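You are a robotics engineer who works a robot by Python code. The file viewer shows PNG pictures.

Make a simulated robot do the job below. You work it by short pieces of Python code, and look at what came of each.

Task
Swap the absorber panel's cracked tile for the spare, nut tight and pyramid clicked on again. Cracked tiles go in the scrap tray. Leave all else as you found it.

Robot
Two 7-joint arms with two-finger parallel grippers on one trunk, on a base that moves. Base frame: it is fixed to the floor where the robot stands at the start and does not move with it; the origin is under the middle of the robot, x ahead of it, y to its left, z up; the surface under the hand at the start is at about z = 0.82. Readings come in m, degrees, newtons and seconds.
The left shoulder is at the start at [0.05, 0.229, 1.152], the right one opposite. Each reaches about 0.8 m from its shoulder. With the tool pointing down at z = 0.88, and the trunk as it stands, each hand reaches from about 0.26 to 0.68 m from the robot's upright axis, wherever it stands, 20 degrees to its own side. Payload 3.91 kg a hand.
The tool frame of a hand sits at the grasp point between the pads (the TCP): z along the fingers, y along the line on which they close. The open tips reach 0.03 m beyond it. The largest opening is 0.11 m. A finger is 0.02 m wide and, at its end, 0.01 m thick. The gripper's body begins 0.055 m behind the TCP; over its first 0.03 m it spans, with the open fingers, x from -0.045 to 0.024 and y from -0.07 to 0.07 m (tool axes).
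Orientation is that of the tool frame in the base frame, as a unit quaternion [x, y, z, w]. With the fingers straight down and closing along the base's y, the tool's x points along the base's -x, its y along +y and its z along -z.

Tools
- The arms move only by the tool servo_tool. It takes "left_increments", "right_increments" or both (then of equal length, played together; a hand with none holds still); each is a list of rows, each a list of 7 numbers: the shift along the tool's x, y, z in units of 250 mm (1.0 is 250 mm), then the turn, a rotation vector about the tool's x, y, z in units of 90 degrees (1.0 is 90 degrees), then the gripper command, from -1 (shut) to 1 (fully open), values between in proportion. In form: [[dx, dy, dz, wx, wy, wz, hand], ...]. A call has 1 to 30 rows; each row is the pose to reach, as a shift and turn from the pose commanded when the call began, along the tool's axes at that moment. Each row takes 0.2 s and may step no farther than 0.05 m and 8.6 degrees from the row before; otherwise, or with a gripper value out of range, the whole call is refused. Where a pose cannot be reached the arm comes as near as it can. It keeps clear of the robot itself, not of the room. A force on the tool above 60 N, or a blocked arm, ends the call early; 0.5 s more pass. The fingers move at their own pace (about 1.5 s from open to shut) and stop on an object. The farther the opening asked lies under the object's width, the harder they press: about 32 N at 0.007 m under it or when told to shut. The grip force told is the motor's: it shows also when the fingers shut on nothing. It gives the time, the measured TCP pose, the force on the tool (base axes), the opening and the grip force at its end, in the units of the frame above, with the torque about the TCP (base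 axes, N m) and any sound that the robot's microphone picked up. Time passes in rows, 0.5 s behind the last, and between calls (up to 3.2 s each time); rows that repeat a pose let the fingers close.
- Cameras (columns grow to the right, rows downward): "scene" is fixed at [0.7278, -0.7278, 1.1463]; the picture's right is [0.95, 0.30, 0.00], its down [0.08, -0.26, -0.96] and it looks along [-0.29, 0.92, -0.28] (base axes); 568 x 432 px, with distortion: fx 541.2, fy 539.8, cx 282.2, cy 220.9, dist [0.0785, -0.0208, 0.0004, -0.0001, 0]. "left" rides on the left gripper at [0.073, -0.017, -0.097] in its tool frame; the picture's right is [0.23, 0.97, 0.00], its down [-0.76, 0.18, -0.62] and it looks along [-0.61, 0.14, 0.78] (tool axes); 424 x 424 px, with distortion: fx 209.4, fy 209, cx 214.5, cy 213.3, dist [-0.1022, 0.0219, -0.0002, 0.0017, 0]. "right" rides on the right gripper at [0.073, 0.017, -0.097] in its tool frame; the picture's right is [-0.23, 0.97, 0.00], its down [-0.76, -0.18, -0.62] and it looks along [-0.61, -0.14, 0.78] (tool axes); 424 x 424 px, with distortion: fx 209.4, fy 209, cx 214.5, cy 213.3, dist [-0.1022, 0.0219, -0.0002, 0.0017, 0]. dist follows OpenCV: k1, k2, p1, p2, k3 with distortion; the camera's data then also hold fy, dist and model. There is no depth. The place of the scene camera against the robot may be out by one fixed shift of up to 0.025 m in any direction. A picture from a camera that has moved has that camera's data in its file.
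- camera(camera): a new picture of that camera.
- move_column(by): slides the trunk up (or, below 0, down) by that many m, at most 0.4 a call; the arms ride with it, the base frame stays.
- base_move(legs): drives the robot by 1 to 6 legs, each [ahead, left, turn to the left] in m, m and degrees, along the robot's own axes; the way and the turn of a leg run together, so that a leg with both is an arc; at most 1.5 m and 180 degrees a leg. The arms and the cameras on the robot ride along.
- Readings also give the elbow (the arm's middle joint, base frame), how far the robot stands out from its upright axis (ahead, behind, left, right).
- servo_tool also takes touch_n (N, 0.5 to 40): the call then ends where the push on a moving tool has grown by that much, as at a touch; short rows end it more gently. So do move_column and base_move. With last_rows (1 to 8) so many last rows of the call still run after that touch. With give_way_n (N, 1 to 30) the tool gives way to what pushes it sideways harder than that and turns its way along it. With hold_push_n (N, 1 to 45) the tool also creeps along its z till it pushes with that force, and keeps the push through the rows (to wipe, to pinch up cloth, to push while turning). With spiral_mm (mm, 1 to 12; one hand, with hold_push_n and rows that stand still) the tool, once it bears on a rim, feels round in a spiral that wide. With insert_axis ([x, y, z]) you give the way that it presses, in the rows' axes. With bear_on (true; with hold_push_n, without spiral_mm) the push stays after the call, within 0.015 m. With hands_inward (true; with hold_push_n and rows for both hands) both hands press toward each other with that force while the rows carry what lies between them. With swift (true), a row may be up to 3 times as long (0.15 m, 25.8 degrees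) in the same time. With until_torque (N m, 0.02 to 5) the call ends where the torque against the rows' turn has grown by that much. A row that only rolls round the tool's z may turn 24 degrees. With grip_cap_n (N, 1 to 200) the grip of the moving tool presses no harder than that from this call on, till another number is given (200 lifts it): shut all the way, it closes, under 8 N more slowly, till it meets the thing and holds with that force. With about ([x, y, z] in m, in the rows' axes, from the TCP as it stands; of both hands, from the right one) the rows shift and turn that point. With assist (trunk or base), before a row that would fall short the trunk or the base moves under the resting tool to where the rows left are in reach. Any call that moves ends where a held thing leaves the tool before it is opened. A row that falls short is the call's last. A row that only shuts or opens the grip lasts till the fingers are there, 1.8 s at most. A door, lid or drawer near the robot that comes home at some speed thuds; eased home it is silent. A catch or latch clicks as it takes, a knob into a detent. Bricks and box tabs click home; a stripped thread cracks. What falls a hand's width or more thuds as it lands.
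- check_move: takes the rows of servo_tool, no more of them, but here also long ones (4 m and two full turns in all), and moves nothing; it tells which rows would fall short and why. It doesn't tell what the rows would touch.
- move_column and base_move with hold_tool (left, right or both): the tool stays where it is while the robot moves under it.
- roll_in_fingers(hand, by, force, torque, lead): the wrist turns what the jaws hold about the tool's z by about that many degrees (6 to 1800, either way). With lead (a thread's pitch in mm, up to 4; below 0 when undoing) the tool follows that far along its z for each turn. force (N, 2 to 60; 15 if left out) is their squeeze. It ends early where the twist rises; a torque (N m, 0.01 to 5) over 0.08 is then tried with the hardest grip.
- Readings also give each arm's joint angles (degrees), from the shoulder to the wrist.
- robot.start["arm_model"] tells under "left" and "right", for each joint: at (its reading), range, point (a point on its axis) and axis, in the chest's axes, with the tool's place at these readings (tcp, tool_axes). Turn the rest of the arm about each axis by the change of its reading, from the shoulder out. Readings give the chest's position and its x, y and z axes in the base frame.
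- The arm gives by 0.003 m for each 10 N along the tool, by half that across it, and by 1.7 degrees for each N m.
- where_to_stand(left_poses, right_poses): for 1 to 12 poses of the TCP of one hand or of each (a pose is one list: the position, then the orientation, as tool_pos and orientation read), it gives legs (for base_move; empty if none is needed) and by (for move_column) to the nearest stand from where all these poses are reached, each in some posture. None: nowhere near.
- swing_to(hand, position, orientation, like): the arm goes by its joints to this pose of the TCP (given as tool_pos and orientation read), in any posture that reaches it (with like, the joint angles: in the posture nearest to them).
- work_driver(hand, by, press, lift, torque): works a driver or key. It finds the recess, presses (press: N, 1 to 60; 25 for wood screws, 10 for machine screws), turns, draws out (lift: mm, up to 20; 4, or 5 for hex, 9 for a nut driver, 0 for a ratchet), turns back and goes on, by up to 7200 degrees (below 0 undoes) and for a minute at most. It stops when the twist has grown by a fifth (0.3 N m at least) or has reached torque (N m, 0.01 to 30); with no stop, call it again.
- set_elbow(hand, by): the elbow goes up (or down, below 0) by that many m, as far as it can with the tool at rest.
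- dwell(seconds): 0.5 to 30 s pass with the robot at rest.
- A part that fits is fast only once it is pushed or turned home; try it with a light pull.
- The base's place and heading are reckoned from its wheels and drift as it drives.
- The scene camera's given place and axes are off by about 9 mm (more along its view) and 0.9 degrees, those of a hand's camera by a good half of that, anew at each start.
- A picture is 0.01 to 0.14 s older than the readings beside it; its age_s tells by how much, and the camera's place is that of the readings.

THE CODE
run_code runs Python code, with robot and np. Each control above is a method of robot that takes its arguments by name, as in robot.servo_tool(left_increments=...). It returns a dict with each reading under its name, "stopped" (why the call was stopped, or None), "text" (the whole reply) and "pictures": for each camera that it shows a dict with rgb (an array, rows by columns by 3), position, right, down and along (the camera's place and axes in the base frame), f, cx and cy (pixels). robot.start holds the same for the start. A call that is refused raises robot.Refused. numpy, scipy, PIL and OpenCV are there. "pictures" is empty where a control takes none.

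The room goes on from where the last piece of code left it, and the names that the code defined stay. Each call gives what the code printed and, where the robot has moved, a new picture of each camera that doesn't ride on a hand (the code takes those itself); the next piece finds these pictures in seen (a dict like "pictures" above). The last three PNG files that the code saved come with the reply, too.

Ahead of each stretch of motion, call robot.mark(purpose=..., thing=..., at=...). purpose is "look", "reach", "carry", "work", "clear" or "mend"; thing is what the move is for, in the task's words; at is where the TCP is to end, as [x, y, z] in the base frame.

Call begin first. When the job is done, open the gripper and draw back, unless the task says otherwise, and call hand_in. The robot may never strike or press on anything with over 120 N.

Request:
begin()

```text
The code runs in /workdir/runs/start0.
clock: 0.0
left_tool_pos: [0.4931, 0.225, 1.1191]
left_orientation: [-0.001, 1.0, 0.0, 0.0]
left_force: [1.8, -0.2, 0.3]
left_torque: [0.0, -0.02, 0.01]
left_opening: 0.1102
left_finger_force: 0.0
left_joint angles: [109.8, 42.2, -90.3, 87.0, -75.8, 103.5, -133.4]
left_elbow: [0.2763, 0.4231, 1.2314]
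right_tool_pos: [0.3379, -0.0965, 1.0661]
right_orientation: [-0.001, 1.0, 0.001, 0.0]
right_force: [-0.3, -0.5, 0.0]
right_torque: [-0.01, 0.01, 0.03]
right_opening: 0.1098
right_finger_force: 0.1
right_joint angles: [83.7, 30.2, -61.9, 121.2, -81.4, 113.9, -88.5]
right_elbow: [0.3257, -0.3697, 1.1303]
trunk travel left (down, up): [-0.372, 0.131]
robot x, y, heading: [-0.0033, 0.0023, 0.0]
stands out: [0.541, 0.295, 0.485, 0.438]
chest position: [0.0002, 0.0004, 1.152]
chest axes: [[1.0, 0.0, 0.0], [0.0, 1.0, 0.0], [0.0, 0.0, 1.0]]
at 0 s; pictures: scene
```

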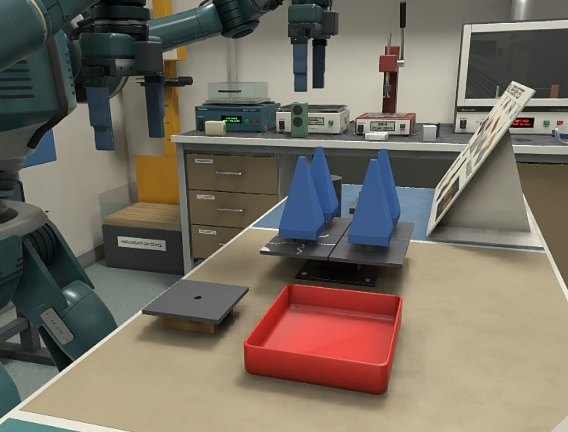

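```python
from PIL import Image
import cv2, json
print(robot.start.keys())
print(robot.start['text'])
P={}
for c in ['scene','left','right']:
    r=robot.camera(camera=c)
    p=r['pictures'][c]; P[c]=p
    print(c,{k:v for k,v in p.items() if k!='rgb'})
    im=Image.fromarray(p['rgb']); im=im.resize((im.width*2,im.height*2),Image.LANCZOS); im.save(f'{c}0.png')
print(robot.start['arm_model'])
```

```text
dict_keys(['stopped', 'text', 'clock', 'left_tool_pos', 'left_orientation', 'left_force', 'left_torque', 'left_opening', 'left_finger_force', 'left_joint angles', 'left_elbow', 'right_tool_pos', 'right_orientation', 'right_force', 'right_torque', 'right_opening', 'right_finger_force', 'right_joint angles', 'right_elbow', 'trunk travel left (down, up)', 'robot x, y, heading', 'stands out', 'chest position', 'chest axes', 'pictures', 'arm_model'])
clock: 0.0
left_tool_pos: [0.4931, 0.225, 1.1191]
left_orientation: [-0.001, 1.0, 0.0, 0.0]
left_force: [1.8, -0.2, 0.3]
left_torque: [0.0, -0.02, 0.01]
left_opening: 0.1102
left_finger_force: 0.0
left_joint angles: [109.8, 42.2, -90.3, 87.0, -75.8, 103.5, -133.4]
left_elbow: [0.2763, 0.4231, 1.2314]
right_tool_pos: [0.3379, -0.0965, 1.0661]
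right_orientation: [-0.001, 1.0, 0.001, 0.0]
right_force: [-0.3, -0.5, 0.0]
right_torque: [-0.01, 0.01, 0.03]
right_opening: 0.1098
right_finger_force: 0.1
right_joint angles: [83.7, 30.2, -61.9, 121.2, -81.4, 113.9, -88.5]
right_elbow: [0.3257, -0.3697, 1.1303]
trunk travel left (down, up): [-0.372, 0.131]
robot x, y, heading: [-0.0033, 0.0023, 0.0]
stands out: [0.541, 0.295, 0.485, 0.438]
chest position: [0.0002, 0.0004, 1.152]
chest axes: [[1.0, 0.0, 0.0], [0.0, 1.0, 0.0], [0.0, 0.0, 1.0]]
scene {'position': array([ 0.7278, -0.7278,  1.1463]), 'right': array([0.9527, 0.304 , 0.    ]), 'down': array([ 0.084 , -0.2634, -0.961 ]), 'along': array([-0.2921,  0.9156, -0.2765]), 'f': 541.2, 'cx': 282.2, 'cy': 220.9, 'fy': 539.8, 'dist': array([ 0.0785, -0.0208,  0.0004, -0.0001,  0.    ]), 'model': 'radial', 'age_s': 0.098}
left {'position': array([0.4212, 0.2079, 1.217 ]), 'right': array([-2.283e-01,  9.736e-01, -7.000e-04]), 'down': array([0.761 , 0.179 , 0.6235]), 'along': array([ 0.6072,  0.1418, -0.7818]), 'f': 209.4, 'cx': 214.5, 'cy': 213.3, 'fy': 209.0, 'dist': array([-0.1022,  0.0219, -0.0002,  0.0017,  0.    ]), 'model': 'radial', 'age_s': 0.027}
right {'position': array([ 0.2648, -0.0798,  1.1619]), 'right': array([2.282e-01, 9.736e-01, 6.000e-04]), 'down': array([ 0.7613, -0.1788,  0.6232]), 'along': array([ 0.6069, -0.1416, -0.7821]), 'f': 209.4, 'cx': 214.5, 'cy': 213.3, 'fy': 209.0, 'dist': array([-0.1022,  0.0219, -0.0002,  0.0017,  0.    ]), 'model': 'radial', 'age_s': 0.041}
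{'left': {'at': [109.79, 42.18, -90.34, 87.0, -75.76, 103.54, -133.42], 'range': [[-66.0, 170.0], [-23.0, 147.0], [-147.0, 147.0], [2.0, 144.0], [-164.0, 164.0], [-115.0, 115.0], [-172.0, 172.0]], 'point': [[0.05, 0.1646, 0.0], [0.05, 0.229, 0.0], [0.1148, 0.2914, 0.0233], [0.2788, 0.4223, 0.0822], [0.3564, 0.3688, 0.1095], [0.4929, 0.225, 0.1574], [0.4929, 0.225, 0.1024]], 'axis': [[0.0, -1.0, 0.0], [-0.3386, 0.0, 0.9409], [-0.6973, -0.6714, -0.2509], [0.3348, 0.0044, -0.9423], [-0.6694, 0.7049, -0.2346], [0.7252, 0.6886, -0.0002], [-0.0001, 0.0005, 1.0]], 'slides': [False, False, False, False, False, False, False], 'tcp': [0.4929, 0.2249, -0.0326], 'tool_axes': [[-1.0, -0.0017, -0.0001], [-0.0017, 1.0, -0.0005], [0.0001, -0.0005, -1.0]]}, 'right': {'at': [83.68, 30.21, -61.9, 121.21, -81.45, 113.94, -88.49], 'range': [[-66.0, 170.0], [-23.0, 147.0], [-147.0, 147.0], [2.0, 144.0], [-164.0, 164.0], [-115.0, 115.0], [-172.0, 172.0]], 'point': [[0.05, -0.1646, 0.0], [0.05, -0.229, 0.0], [0.1299, -0.2758, -0.0088], [0.3261, -0.3697, -0.0211], [0.3437, -0.2828, 0.0208], [0.3389, -0.0966, 0.104], [0.3389, -0.0965, 0.049]], 'axis': [[0.0, -1.0, 0.0], [-0.1101, 0.0, -0.9939], [0.859, -0.5031, -0.0951], [-0.1384, -0.4071, 0.9028], [-0.0236, 0.9127, 0.4079], [-0.9997, -0.0258, -0.0002], [0.0001, 0.0023, -1.0]], 'slides': [False, False, False, False, False, False, False], 'tcp': [0.3389, -0.0962, -0.086], 'tool_axes': [[-1.0, 0.0007, -0.0001], [0.0007, 1.0, 0.0023], [0.0001, 0.0023, -1.0]]}}
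at 0 s; pictures: scene0.png, left0.png, right0.png
```

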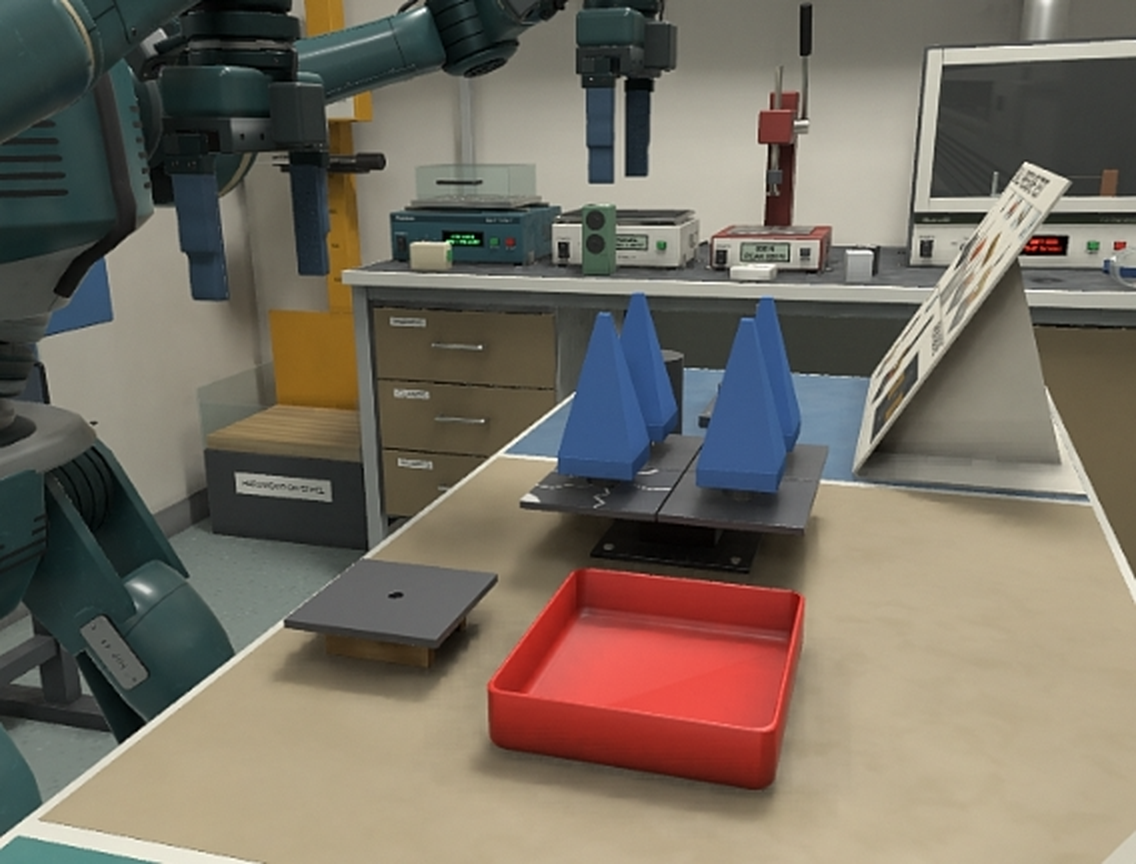

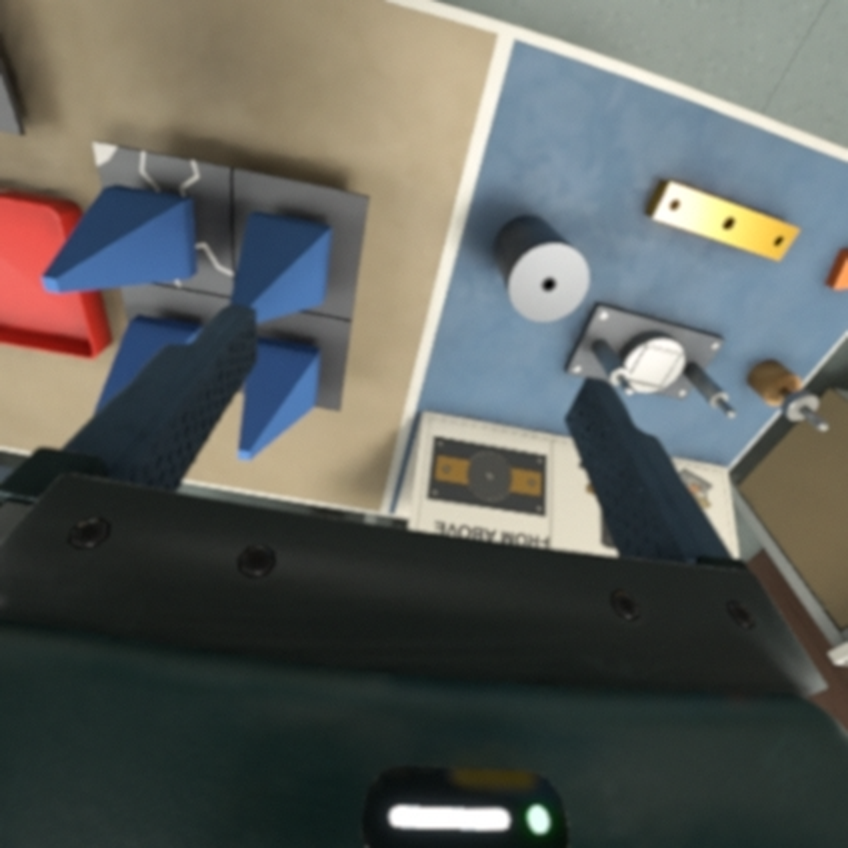

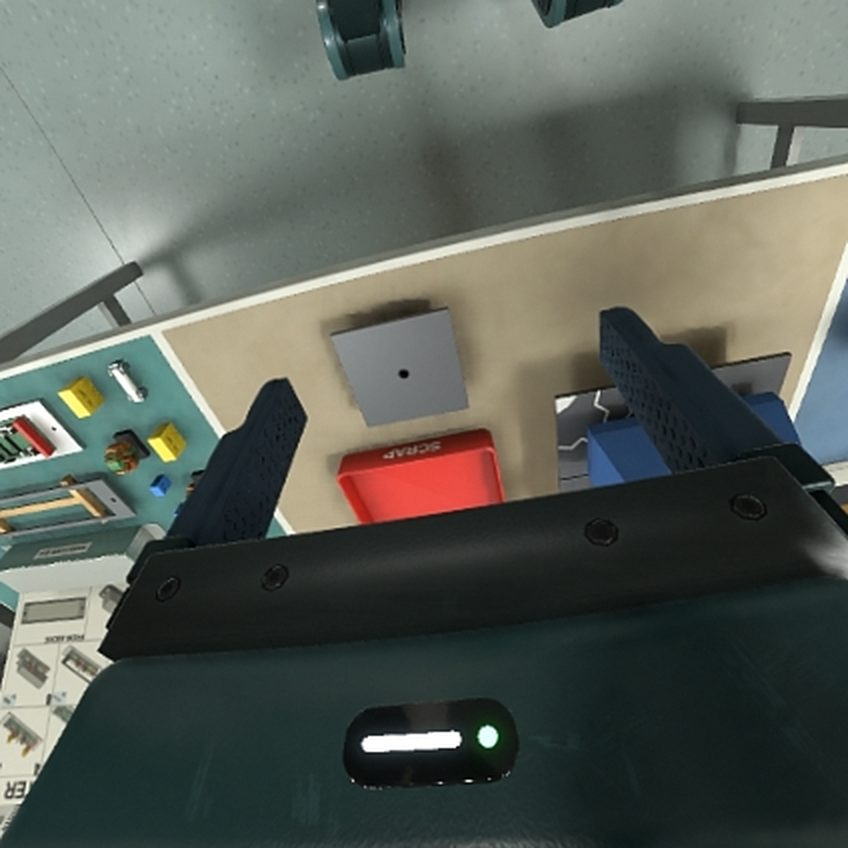

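```python
def crop(p,x0,y0,x1,y1,s,name,grid=10,gain=1.0):
    rgb=p['rgb'] if isinstance(p,dict) else p
    a=rgb[y0:y1,x0:x1].astype(float)
    a=np.clip(255*(a/255)**(1/gain),0,255).astype(np.uint8)
    im=cv2.resize(a,None,fx=s,fy=s,interpolation=cv2.INTER_CUBIC)
    im=np.ascontiguousarray(im)
    if grid:
        for x in range((x0//grid+1)*grid,x1,grid):
            X=int((x-x0+0.5)*s); cv2.line(im,(X,0),(X,8),(255,255,0),1); cv2.putText(im,str(x),(X-12,20),0,0.38,(255,255,0),1)
        for y in range((y0//grid+1)*grid,y1,grid):
            Y=int((y-y0+0.5)*s); cv2.line(im,(0,Y),(8,Y),(255,255,0),1); cv2.putText(im,str(y),(10,Y+4),0,0.38,(255,255,0),1)
        for x in range((x0//grid+1)*grid,x1,grid):
            for y in range((y0//grid+1)*grid,y1,grid):
                cv2.circle(im,(int((x-x0+0.5)*s),int((y-y0+0.5)*s)),1,(255,255,0),-1)
    Image.fromarray(im).save(name)
crop(P['scene'],250,135,425,295,6,'a.png',gain=1.4)
crop(P['left'],10,55,200,240,6,'b.png',gain=1.2)
crop(P['right'],150,140,410,270,5,'c.png',gain=1.2)
```

```text
at 0 s; pictures: a.png, b.png, c.png
```

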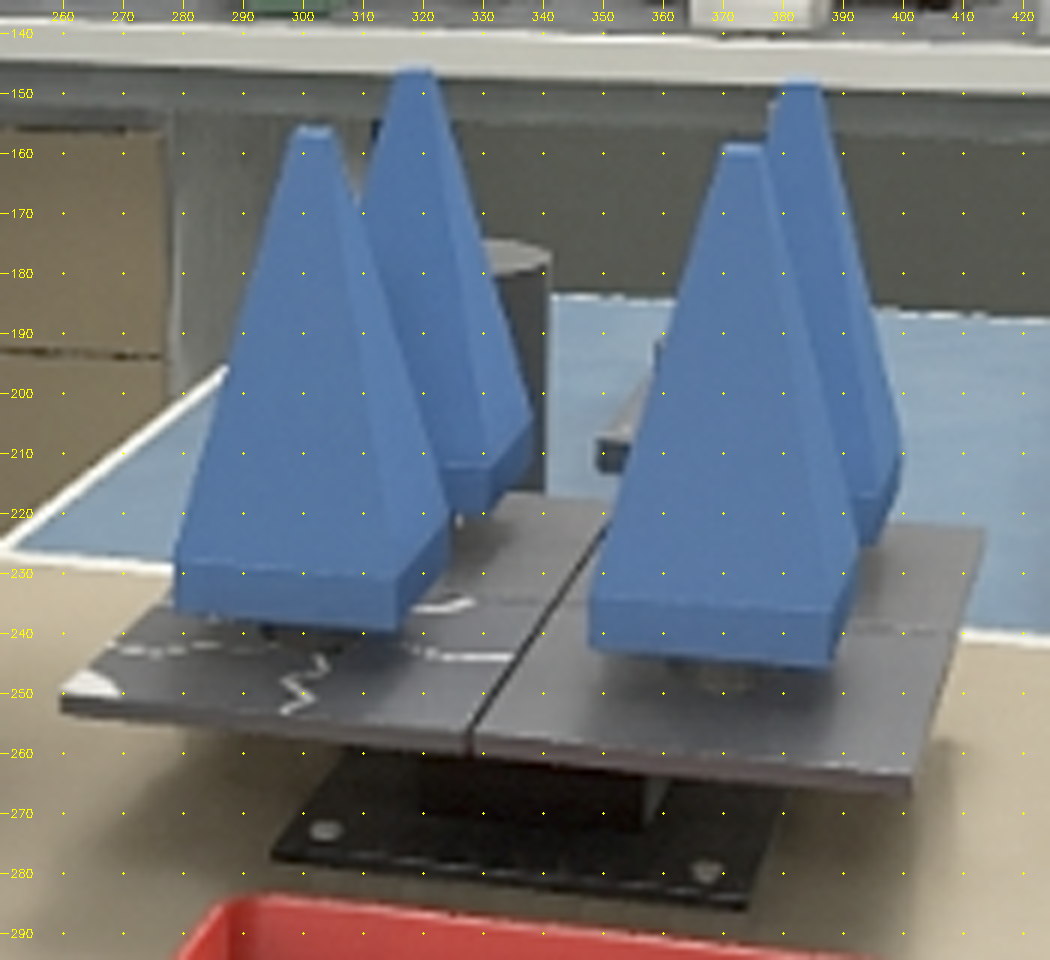

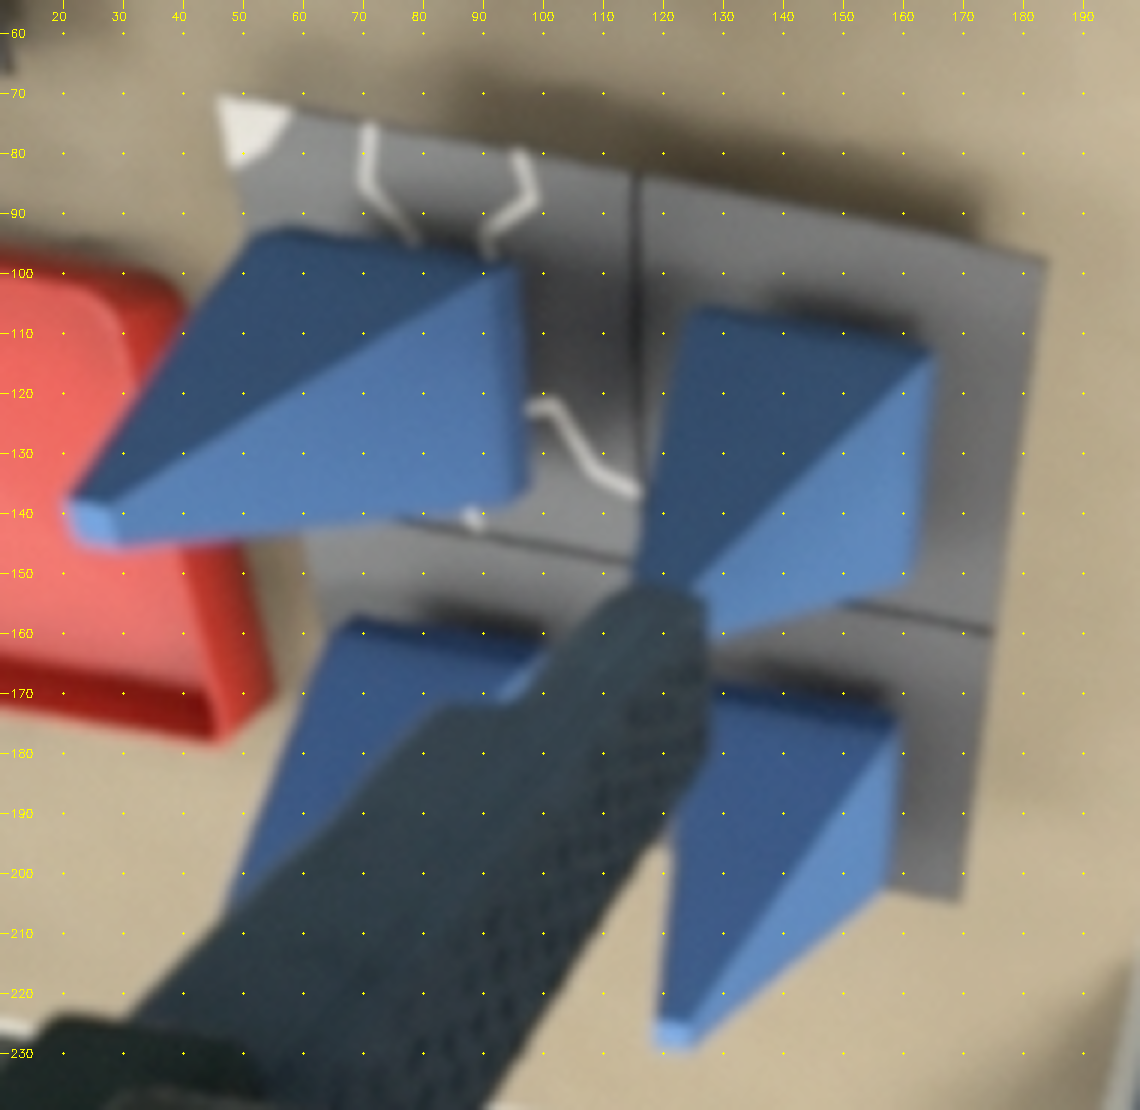

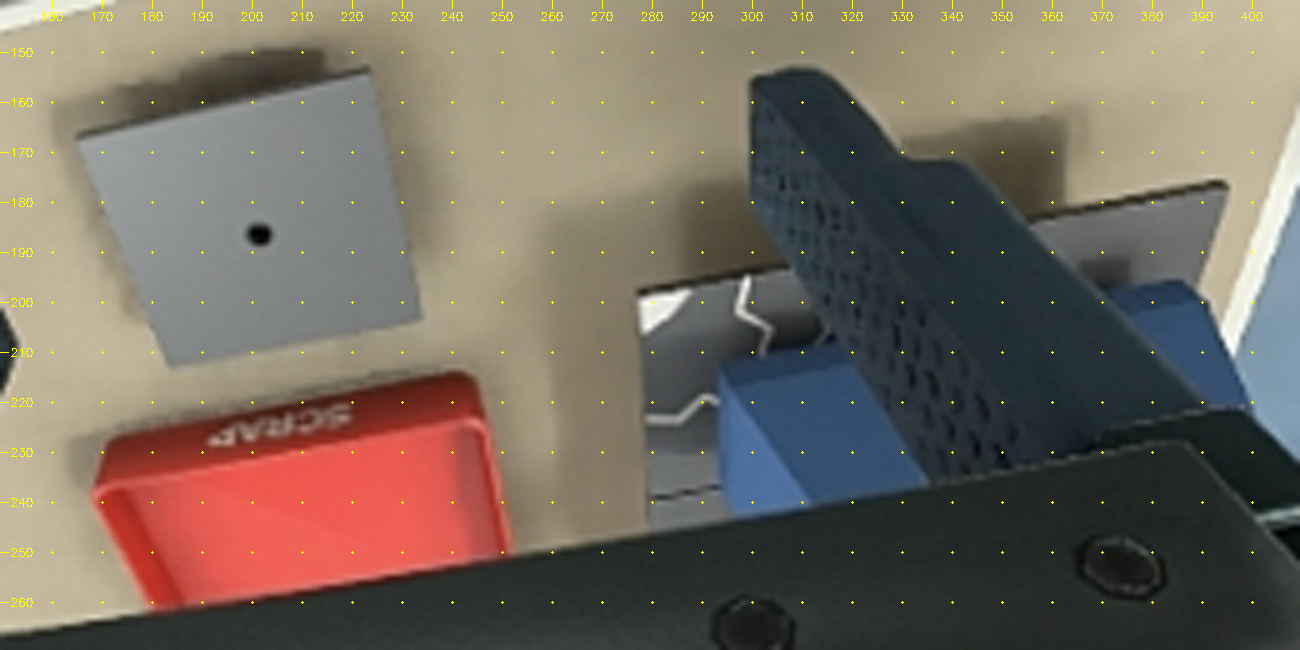

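```python
from scipy.spatial.transform import Rotation as Rot
from scipy.optimize import least_squares
np.set_printoptions(precision=4,suppress=True,linewidth=150)
def Kof(p): return np.array([[p['f'],0,p['cx']],[0,p['fy'],p['cy']],[0,0,1.]])
def Rof(p):
    M=np.array([p['right'],p['down'],p['along']],float); u,s,vt=np.linalg.svd(M); return u@vt
def ray(p,uv):
    n=cv2.undistortPointsIter(np.array([[uv]],float),Kof(p),np.array(p['dist'],float),None,None,(3,100,1e-9))[0,0]
    d=Rof(p).T@np.array([n[0],n[1],1]); return np.array(p['position'],float),d/np.linalg.norm(d)
def proj(p,X):
    X=np.atleast_2d(np.array(X,float)); c=(X-p['position'])@Rof(p).T
    uv,_=cv2.projectPoints(c,np.zeros(3),np.zeros(3),Kof(p),np.array(p['dist'],float)); return uv[:,0]
def onz(p,uv,z):
    o,d=ray(p,uv); return o+d*(z-o[2])/d[2]
def tri(obs):
    A=np.zeros((3,3));b=np.zeros(3);rs=[ray(p,uv) for p,uv in obs]
    for o,d in rs:
        M=np.eye(3)-np.outer(d,d);A+=M;b+=M@o
    X=np.linalg.solve(A,b)
    return X,[round(1000*np.linalg.norm(np.cross(X-o,d)),1) for o,d in rs]
S,L,R=P['scene'],P['left'],P['right']
print('c00',tri([(S,(260,250.7)),(L,(46,70.5)),(R,(277.3,199))]), tri([(L,(46,70.5)),(R,(277.3,199))]))
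print('c11',tri([(S,(413.7,222.7)),(L,(169.7,205))]))
print('c01',tri([(L,(184.2,97.7)),(R,(395.3,177))]))
print('top1',tri([(S,(302,156)),(L,(25,141.7))]))
print('top3',tri([(S,(383,148)),(L,(121.7,227))]))
print('hole',tri([(S,(198,297.7)),(R,(201.5,186.5))]))
crop(S,130,265,265,345,8,'a.png',gain=1.4)
crop(S,235,270,415,405,6,'b.png',gain=1.2)
crop(S,255,215,415,295,8,'c.png',gain=2.2)
```

```text
c00 (array([ 0.4758, -0.0241,  0.8851]), [np.float64(6.3), np.float64(7.4), np.float64(1.5)]) (array([ 0.4818, -0.0242,  0.8787]), [np.float64(2.7), np.float64(2.7)])
c11 (array([0.6726, 0.1774, 0.891 ]), [np.float64(1.3), np.float64(1.3)])
c01 (array([0.483 , 0.1759, 0.8729]), [np.float64(0.5), np.float64(0.5)])
top1 (array([0.5213, 0.0335, 1.02  ]), [np.float64(5.9), np.float64(5.9)])
top3 (array([0.6207, 0.132 , 1.0216]), [np.float64(1.3), np.float64(1.3)])
hole (array([ 0.4332, -0.1451,  0.86  ]), [np.float64(5.1), np.float64(5.1)])
at 0 s; pictures: a.png, b.png, c.png
```

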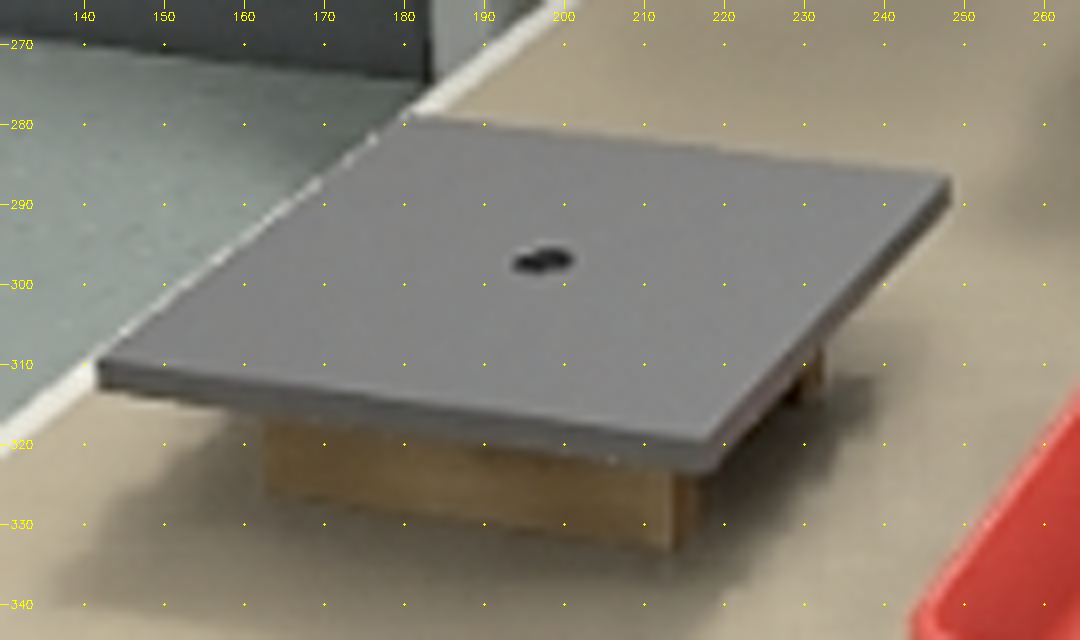

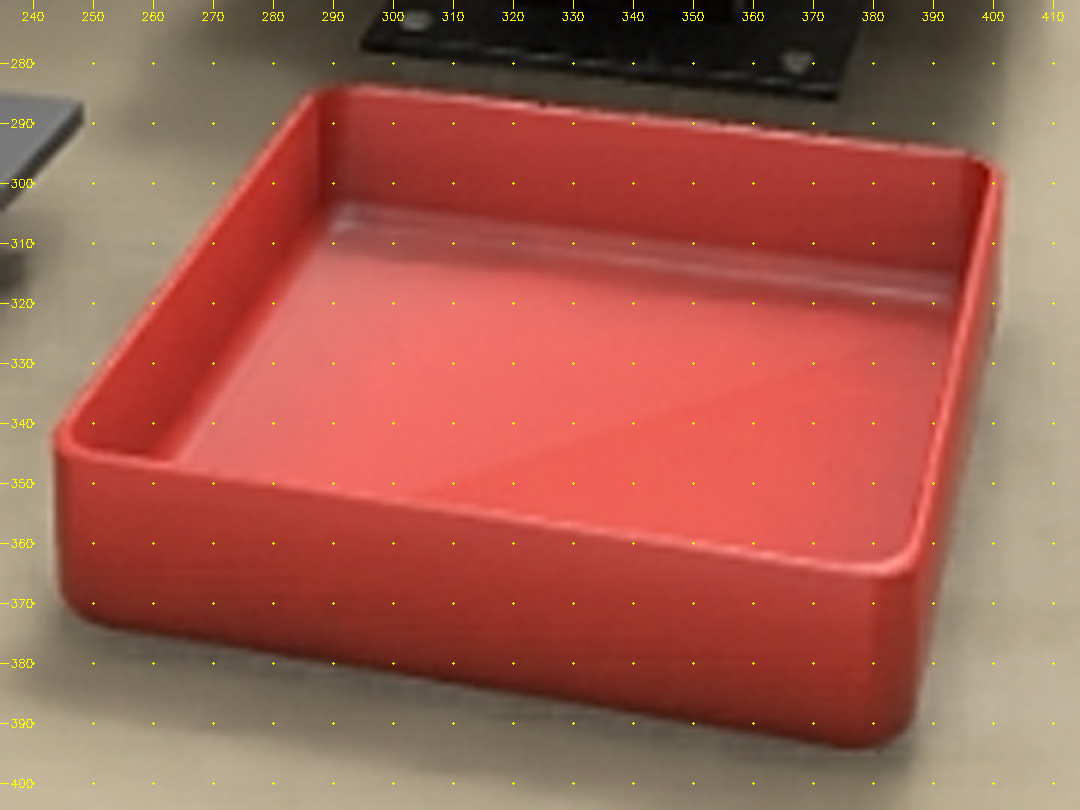

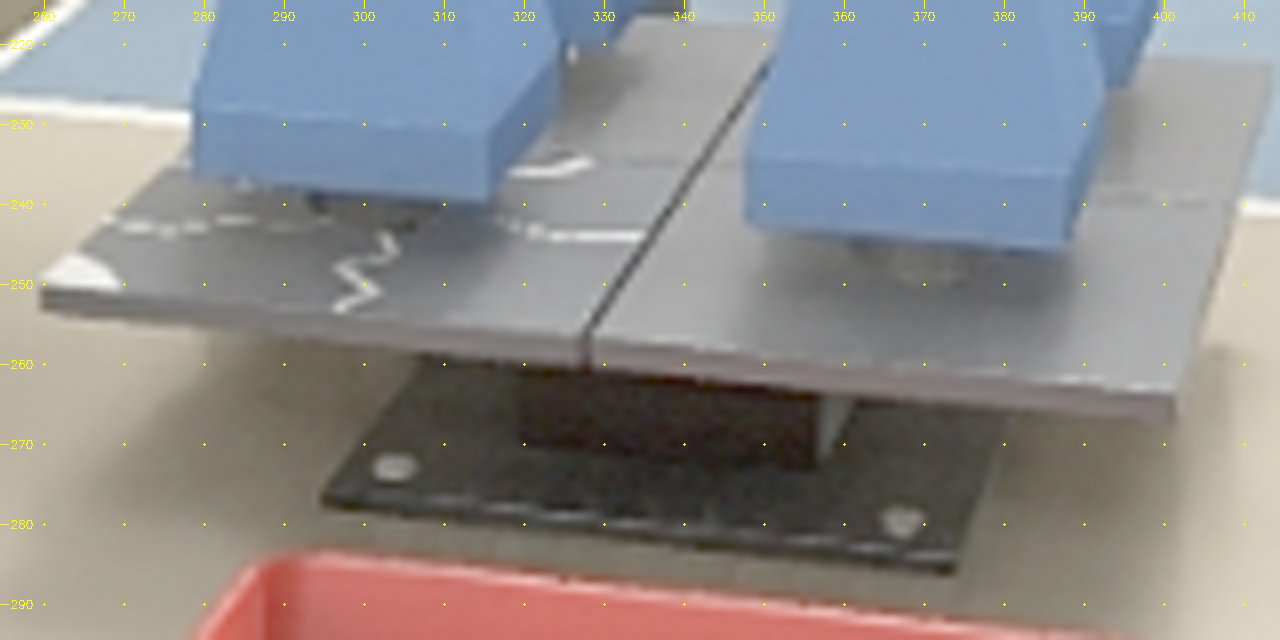

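```python
par0=dict(px=(0.58,.05),py=(0.075,.05),pz=(0.878,.03),pyaw=(0,.1),T=(0.1,.002),gap=(0.001,.001),th=(0.0055,.002),
 b=(0.027,.01),zb=(0.015,.02),zs=(0.027,.02),zt=(0.135,.03),sx=(0.435,.05),sy=(-0.15,.05),sz=(0.85,.03),syaw=(0,.2),tz=(0.82,.005),bp=(0.06,.02))
for c,sp,sr in (('scene',0.012,0.012),('left',0.003,0.006),('right',0.003,0.006)):
    for i in range(3): par0[f'{c}t{i}']=(0,sp); par0[f'{c}r{i}']=(0,sr)
def Rz(a): return np.array([[np.cos(a),-np.sin(a),0],[np.sin(a),np.cos(a),0],[0,0,1]])
def pan(q,i,j,dz=0):
    h=q['T']+q['gap']/2
    return np.array([q['px'],q['py'],q['pz']+dz])+Rz(q['pyaw'])@np.array([i*h,j*h,0])
def pyr(q,i,j,a,b,lev):
    h=(q['T']+q['gap'])/2
    return np.array([q['px'],q['py'],q['pz']+(q[lev] if isinstance(lev,str) else lev)])+Rz(q['pyaw'])@np.array([i*h+a*q['b'],j*h+b*q['b'],0])
def spa(q,i,j,dz=0): return np.array([q['sx'],q['sy'],q['sz']+dz])+Rz(q['syaw'])@np.array([i,j,0])*q['T']/2
def corr(p,c,q):
    R0=Rof(p); p2=dict(p)
    p2['position']=np.array(p['position'])+R0.T@np.array([q[f'{c}t{i}'] for i in range(3)])
    R1=Rot.from_rotvec([q[f'{c}r{i}'] for i in range(3)]).as_matrix()@R0
    p2['right'],p2['down'],p2['along']=R1; return p2
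OBS=[]
def ob(p,c,uv,f,s=0.6): OBS.append((p,c,np.array(uv,float),f,s))
for uv,f in [((259.7,250.5),lambda q:pan(q,-1,-1)),((259.7,253.4),lambda q:pan(q,-1,-1,-q['th'])),((401.5,263.5),lambda q:pan(q,1,-1)),((401.2,267.2),lambda q:pan(q,1,-1,-q['th'])),
 ((413.6,222.6),lambda q:pan(q,1,1)),((328,256.8),lambda q:pan(q,0,-1)),
 ((278.5,236.5),lambda q:pyr(q,-1,-1,-1,-1,'zb')),((315.5,239.8),lambda q:pyr(q,-1,-1,1,-1,'zb')),((278.5,228.0),lambda q:pyr(q,-1,-1,-1,-1,'zs')),((315.5,230.8),lambda q:pyr(q,-1,-1,1,-1,'zs')),
 ((324.5,221.2),lambda q:pyr(q,-1,-1,1,1,'zs')),((324.5,229.2),lambda q:pyr(q,-1,-1,1,1,'zb')),((301.8,156.2),lambda q:pyr(q,-1,-1,0,0,'zt')),
 ((347.5,242.3),lambda q:pyr(q,1,-1,-1,-1,'zb')),((388,245.8),lambda q:pyr(q,1,-1,1,-1,'zb')),((347.5,233.7),lambda q:pyr(q,1,-1,-1,-1,'zs')),((388.3,236.5),lambda q:pyr(q,1,-1,1,-1,'zs')),((373.5,159),lambda q:pyr(q,1,-1,0,0,'zt')),
 ((318.8,146.2),lambda q:pyr(q,-1,1,0,0,'zt')),((383.2,148),lambda q:pyr(q,1,1,0,0,'zt')),
 ((141.6,309.4),lambda q:spa(q,-1,-1)),((181,278.9),lambda q:spa(q,-1,1)),((248.3,286.8),lambda q:spa(q,1,1)),((218.4,319.6),lambda q:spa(q,1,-1)),((218.4,323.6),lambda q:spa(q,1,-1,-q['th'])),((197.4,297.1),lambda q:spa(q,0,0)),
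 ((294.8,277.4),lambda q:np.array([q['px'],q['py'],q['tz']])+Rz(q['pyaw'])@np.array([-q['bp'],-q['bp'],0])),((373.9,286.4),lambda q:np.array([q['px'],q['py'],q['tz']])+Rz(q['pyaw'])@np.array([q['bp'],-q['bp'],0]))]: ob(S,'scene',uv,f,0.5)
for uv,f in [((45.7,70.5),lambda q:pan(q,-1,-1)),((184.2,97.8),lambda q:pan(q,-1,1)),((169.7,205),lambda q:pan(q,1,1)),((115.7,83.2),lambda q:pan(q,-1,0)),((175,159.8),lambda q:pan(q,0,1)),
 ((25,141.7),lambda q:pyr(q,-1,-1,0,0,'zt')),((121.8,227),lambda q:pyr(q,1,1,0,0,'zt')),((165.3,113.2),lambda q:pyr(q,-1,1,-1,1,'zs')),((161.5,151.2),lambda q:pyr(q,-1,1,1,1,'zs')),((159,174.8),lambda q:pyr(q,1,1,-1,1,'zs'))]: ob(L,'left',uv,f,0.9)
for uv,f in [((164.9,167.1),lambda q:spa(q,-1,-1)),((223.5,153.9),lambda q:spa(q,-1,1)),((234.1,203.3),lambda q:spa(q,1,1)),((183.7,213.1),lambda q:spa(q,1,-1)),((201.5,186.3),lambda q:spa(q,0,0)),
 ((277.1,198.7),lambda q:pan(q,-1,-1)),((395.1,176.9),lambda q:pan(q,-1,1)),((279.3,239.1),lambda q:pan(q,0,-1)),((293.5,212.7),lambda q:pyr(q,-1,-1,-1,-1,'zb')),((294.3,216.9),lambda q:pyr(q,-1,-1,-1,-1,'zs'))]: ob(R,'right',uv,f,0.5)
def solve(show=True):
    ks=list(par0); m=np.array([par0[k][0] for k in ks],float); s=np.array([par0[k][1] for k in ks],float)
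    def res(u):
        q=dict(zip(ks,m+u*s)); out=[u]; cache={}
        for p,c,uv,f,sg in OBS:
            if id(p) not in cache: cache[id(p)]=corr(p,c,q)
            out.append((proj(cache[id(p)],f(q))[0]-uv)/sg)
        return np.concatenate(out)
    r=least_squares(res,np.zeros(len(ks)),loss='soft_l1',f_scale=2.5)
    sd=np.sqrt(np.diag(np.linalg.inv(r.jac.T@r.jac)))*s
    q=dict(zip(ks,m+r.x*s))
    if show:
        print(', '.join(f'{k}={q[k]:.4f}±{d:.4f}' for k,d in zip(ks,sd)))
        e=r.fun[len(ks):].reshape(-1,2); print('res',np.round(np.linalg.norm(e,axis=1),1))
    return q
Q=solve()
print('stud',pyr(Q,-1,-1,0,0,0))
Sc=corr(S,'scene',Q);Rc=corr(R,'right',Q);Lc=corr(L,'left',Q)
for z in (0.855,0.86):
    print([onz(Sc,uv,z) for uv in [(241,344),(287.5,282.5),(402.5,295),(386.5,366)]])
    print([onz(Rc,uv,z) for uv in [(167,237),(247,222)]])
```

```text
px=0.5841±0.0031, py=0.0784±0.0026, pz=0.8746±0.0030, pyaw=0.0015±0.0049, T=0.0995±0.0008, gap=0.0022±0.0005, th=0.0051±0.0005, b=0.0280±0.0003, zb=0.0160±0.0005, zs=0.0288±0.0005, zt=0.1310±0.0012, sx=0.4445±0.0028, sy=-0.1461±0.0029, sz=0.8493±0.0032, syaw=0.0024±0.0061, tz=0.8207±0.0033, bp=0.0597±0.0007, scenet0=0.0138±0.0048, scener0=0.0018±0.0033, scenet1=0.0113±0.0038, scener1=-0.0015±0.0050, scenet2=0.0101±0.0069, scener2=-0.0112±0.0022, leftt0=0.0006±0.0026, leftr0=0.0010±0.0045, leftt1=-0.0012±0.0025, leftr1=-0.0033±0.0051, leftt2=0.0037±0.0025, leftr2=-0.0048±0.0047, rightt0=-0.0018±0.0026, rightr0=0.0002±0.0048, rightt1=0.0015±0.0024, rightr1=-0.0024±0.0045, rightt2=-0.0045±0.0027, rightr2=-0.0013±0.0043
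res [0.6 0.2 0.8 1.  0.5 0.5 0.1 0.4 0.3 0.8 1.1 1.  0.4 0.4 0.6 0.1 1.1 0.5 0.3 0.8 0.3 0.4 0.7 0.8 0.4 1.1 0.4 0.3 1.1 0.2 0.3 0.  0.9 0.3 0.4 1.5 0.8
 1.8 0.6 0.2 0.5 0.5 0.2 0.6 0.6 0.3 1.9 1.2]
stud [0.5333 0.0275 0.8746]
[array([ 0.5449, -0.2511,  0.855 ]), array([ 0.5436, -0.0816,  0.855 ]), array([ 0.692 , -0.0797,  0.855 ]), array([ 0.6931, -0.2506,  0.855 ])]
[array([ 0.544 , -0.2486,  0.855 ]), array([ 0.5409, -0.0793,  0.855 ])]
[array([ 0.5484, -0.2595,  0.86  ]), array([ 0.5471, -0.093 ,  0.86  ]), array([ 0.6928, -0.0912,  0.86  ]), array([ 0.6939, -0.259 ,  0.86  ])]
[array([ 0.5395, -0.2459,  0.86  ]), array([ 0.5365, -0.0794,  0.86  ])]
at 0 s; pictures: none, as the robot has not moved
```

```python
print('edge',[onz(Rc,uv,0.82) for uv in [(75,160),(212,122.5),(420,78)]],[onz(Sc,uv,0.82) for uv in [(5,412),(184,276),(284,197)]])
print('edgeL',[onz(Lc,uv,0.82) for uv in [(220,1),(423,74),(252,17),(195,250)]])
def overlay(p,pts,x0,y0,x1,y1,s,name,gain=1.5,lines=(),grid=10):
    crop(p,x0,y0,x1,y1,s,name,gain=gain,grid=grid); im=np.array(Image.open(name))
    f=lambda uv:(int((uv[0]-x0+.5)*s),int((uv[1]-y0+.5)*s))
    if len(pts):
        for uv in proj(p,pts): cv2.circle(im,f(uv),3,(255,0,0),1)
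    for l in lines:
        u=proj(p,l)
        for a,b in zip(u[:-1],u[1:]): cv2.line(im,f(a),f(b),(255,60,0),1)
    Image.fromarray(im).save(name)
def box(T,Rm,xs,ys,zs):
    Ls=[]
    for z in zs: Ls.append([T+Rm@np.array([x,y,z]) for x,y in [(xs[0],ys[0]),(xs[1],ys[0]),(xs[1],ys[1]),(xs[0],ys[1]),(xs[0],ys[0])]])
    for x in xs:
        for y in ys: Ls.append([T+Rm@np.array([x,y,z]) for z in zs])
    return Ls
st=robot.start
for h,win,nm in (('right',(40,0,200,160),'a.png'),('left',(260,0,370,100),'b.png')):
    T=np.array(st[h+'_tool_pos']);Rm=Rot.from_quat(st[h+'_orientation']).as_matrix()
    overlay(Sc,[T+Rm@np.array([0,y,0.03]) for y in(-.055,.055)]+[P[h]['position']],*win,7 if h=='right' else 9,nm,gain=1.8,lines=box(T,Rm,(-.045,.024),(-.07,.07),(-.055,-.085)))
crop(R,0,100,424,424,3,'c.png',grid=20,gain=2)
```

```text
edge [array([ 0.3509, -0.3639,  0.82  ]), array([ 0.3505, -0.1047,  0.82  ]), array([0.3489, 0.2168, 0.82  ])] [array([ 0.3554, -0.3688,  0.82  ]), array([ 0.3581, -0.0201,  0.82  ]), array([0.3533, 0.5142, 0.82  ])]
edgeL [array([0.3555, 0.2024, 0.82  ]), array([0.3544, 0.557 , 0.82  ]), array([0.3621, 0.2517, 0.82  ]), array([0.8692, 0.2584, 0.82  ])]
at 0 s; pictures: a.png, b.png, c.png
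```

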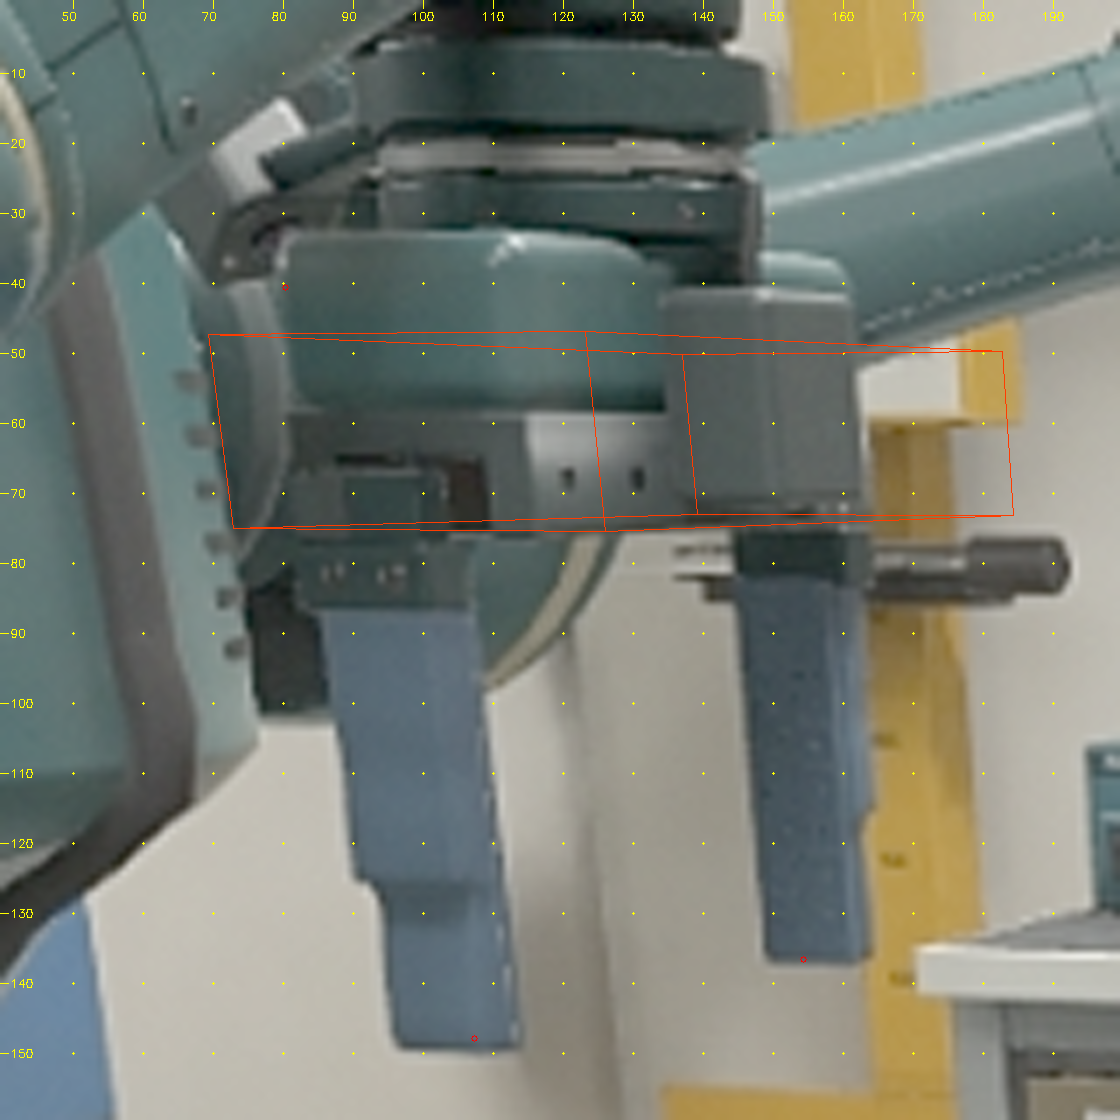

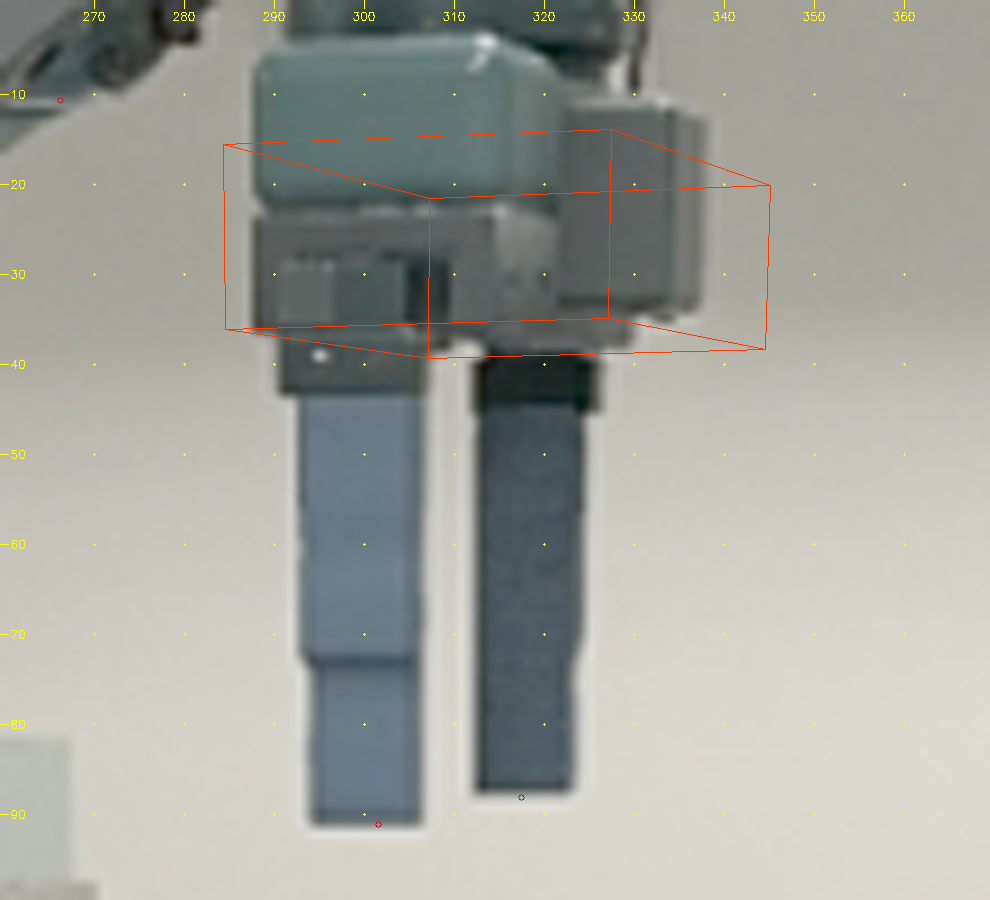

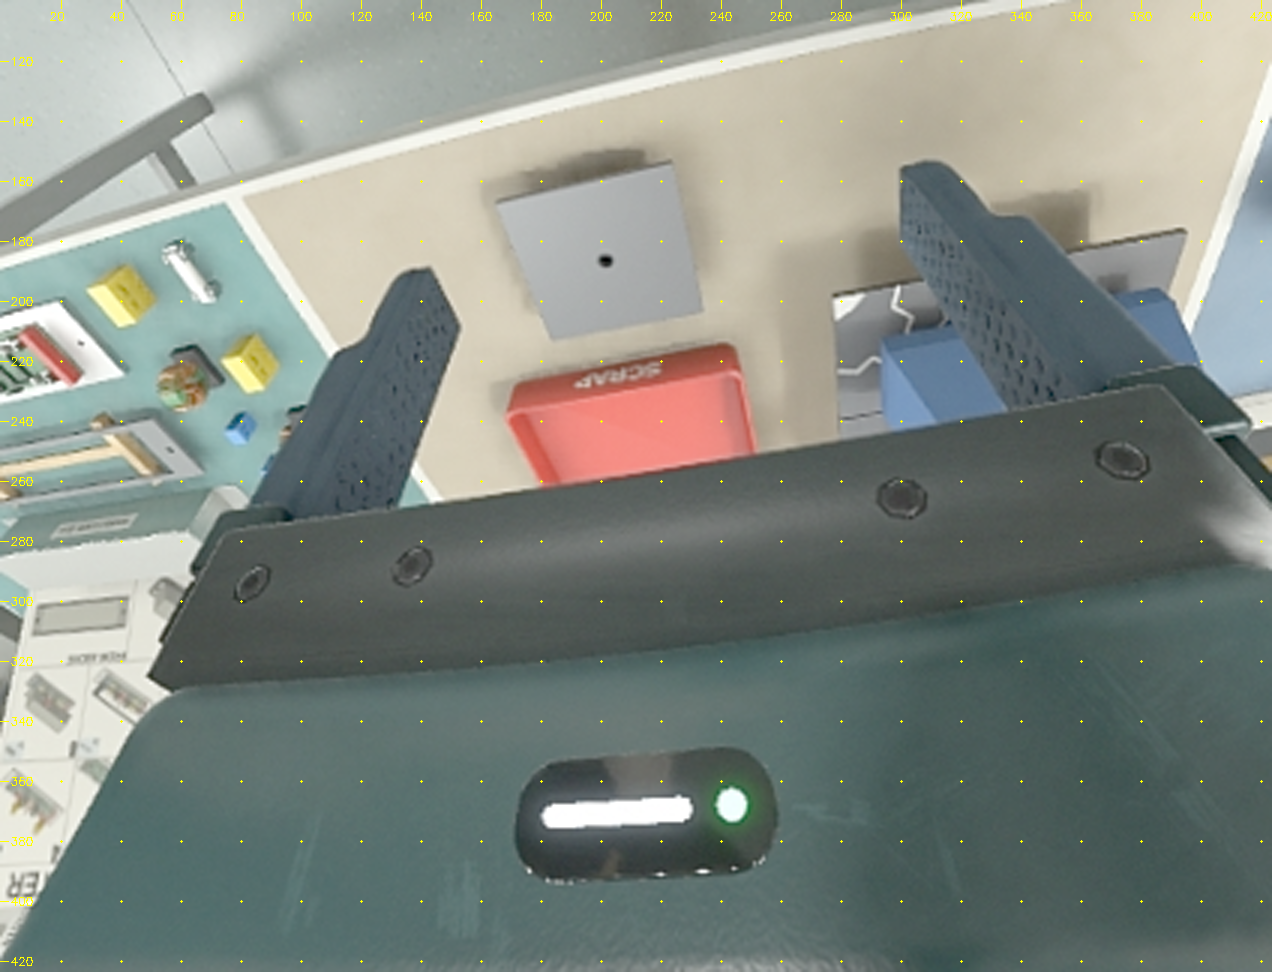

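```python
T0=np.array(st['right_tool_pos']);R0=Rot.from_quat(st['right_orientation']).as_matrix()
def tray_(p,uv,T,Rm):
    o,d=ray(p,uv); return Rm.T@(o-T),Rm.T@d
def onplane(o,d,ax,v): return o+d*(v-o[ax])/d[ax]
for nm,pp in (('raw',R),('corr',Rc)):
    print(nm)
    for uv in [(74,276.5),(388,228)]:
        o,d=tray_(pp,uv,T0,R0); print(uv,onplane(o,d,2,-.055),onplane(o,d,0,.02))
    for uv in [(49,325),(52,331),(0,415)]:
        o,d=tray_(pp,uv,T0,R0); print(uv,onplane(o,d,0,.02),onplane(o,d,0,.024))
    for uv in [(299.7,155),(299.7,180),(142.7,188.5),(153,208.5)]:
        o,d=tray_(pp,uv,T0,R0); print('tip',uv,onplane(o,d,2,.03))
# scene view of the right hand
for uv in [(82,60),(115,60),(115,75),(80,45)]:
    o,d=tray_(Sc,uv,T0,R0); print(uv,[onplane(o,d,1,v) for v in (-.045,-.05,-.055)])
crop(R,280,140,340,200,12,'a.png',gain=1.8); crop(R,115,175,175,235,12,'b.png',gain=1.8)
crop(S,0,0,300,432,3,'c.png',grid=0,gain=1.6)
```

```text
raw
(74, 276.5) [ 0.0249 -0.0458 -0.055 ] [ 0.02   -0.0521 -0.0509]
(388, 228) [ 0.025   0.0559 -0.055 ] [ 0.02    0.06   -0.0507]
(49, 325) [ 0.02   -0.0511 -0.07  ] [ 0.024  -0.046  -0.0719]
(52, 331) [ 0.02   -0.0484 -0.072 ] [ 0.024  -0.0435 -0.0738]
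(0, 415) [ 0.02   -0.05   -0.0915] [ 0.024  -0.0449 -0.0918]
tip (299.7, 155) [0.0095 0.0578 0.03  ]
tip (299.7, 180) [-0.0093  0.058   0.03  ]
tip (142.7, 188.5) [ 0.0092 -0.0508  0.03  ]
tip (153, 208.5) [-0.0092 -0.0508  0.03  ]
corr
(74, 276.5) [ 0.0217 -0.0537 -0.055 ] [ 0.02   -0.0559 -0.0536]
(388, 228) [ 0.0215  0.0591 -0.055 ] [ 0.02    0.0604 -0.0537]
(49, 325) [ 0.02   -0.0549 -0.0734] [ 0.024  -0.0498 -0.0753]
(52, 331) [ 0.02   -0.0521 -0.0755] [ 0.024  -0.0472 -0.0773]
(0, 415) [ 0.02   -0.0538 -0.0957] [ 0.024  -0.0487 -0.096 ]
tip (299.7, 155) [0.0091 0.0583 0.03  ]
tip (299.7, 180) [-0.0104  0.0585  0.03  ]
tip (142.7, 188.5) [ 0.0089 -0.0541  0.03  ]
tip (153, 208.5) [-0.0102 -0.0541  0.03  ]
(82, 60) [array([ 0.028 , -0.045 , -0.0715]), array([ 0.0243, -0.05  , -0.0715]), array([ 0.0206, -0.055 , -0.0714])]
(115, 60) [array([-0.0164, -0.045 , -0.0715]), array([-0.0197, -0.05  , -0.0714]), array([-0.0231, -0.055 , -0.0714])]
(115, 75) [array([-0.0143, -0.045 , -0.0548]), array([-0.0177, -0.05  , -0.0549]), array([-0.021, -0.055, -0.055])]
(80, 45) [array([ 0.0282, -0.045 , -0.0882]), array([ 0.0245, -0.05  , -0.088 ]), array([ 0.0208, -0.055 , -0.0878])]
at 0 s; pictures: a.png, b.png, c.png
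```

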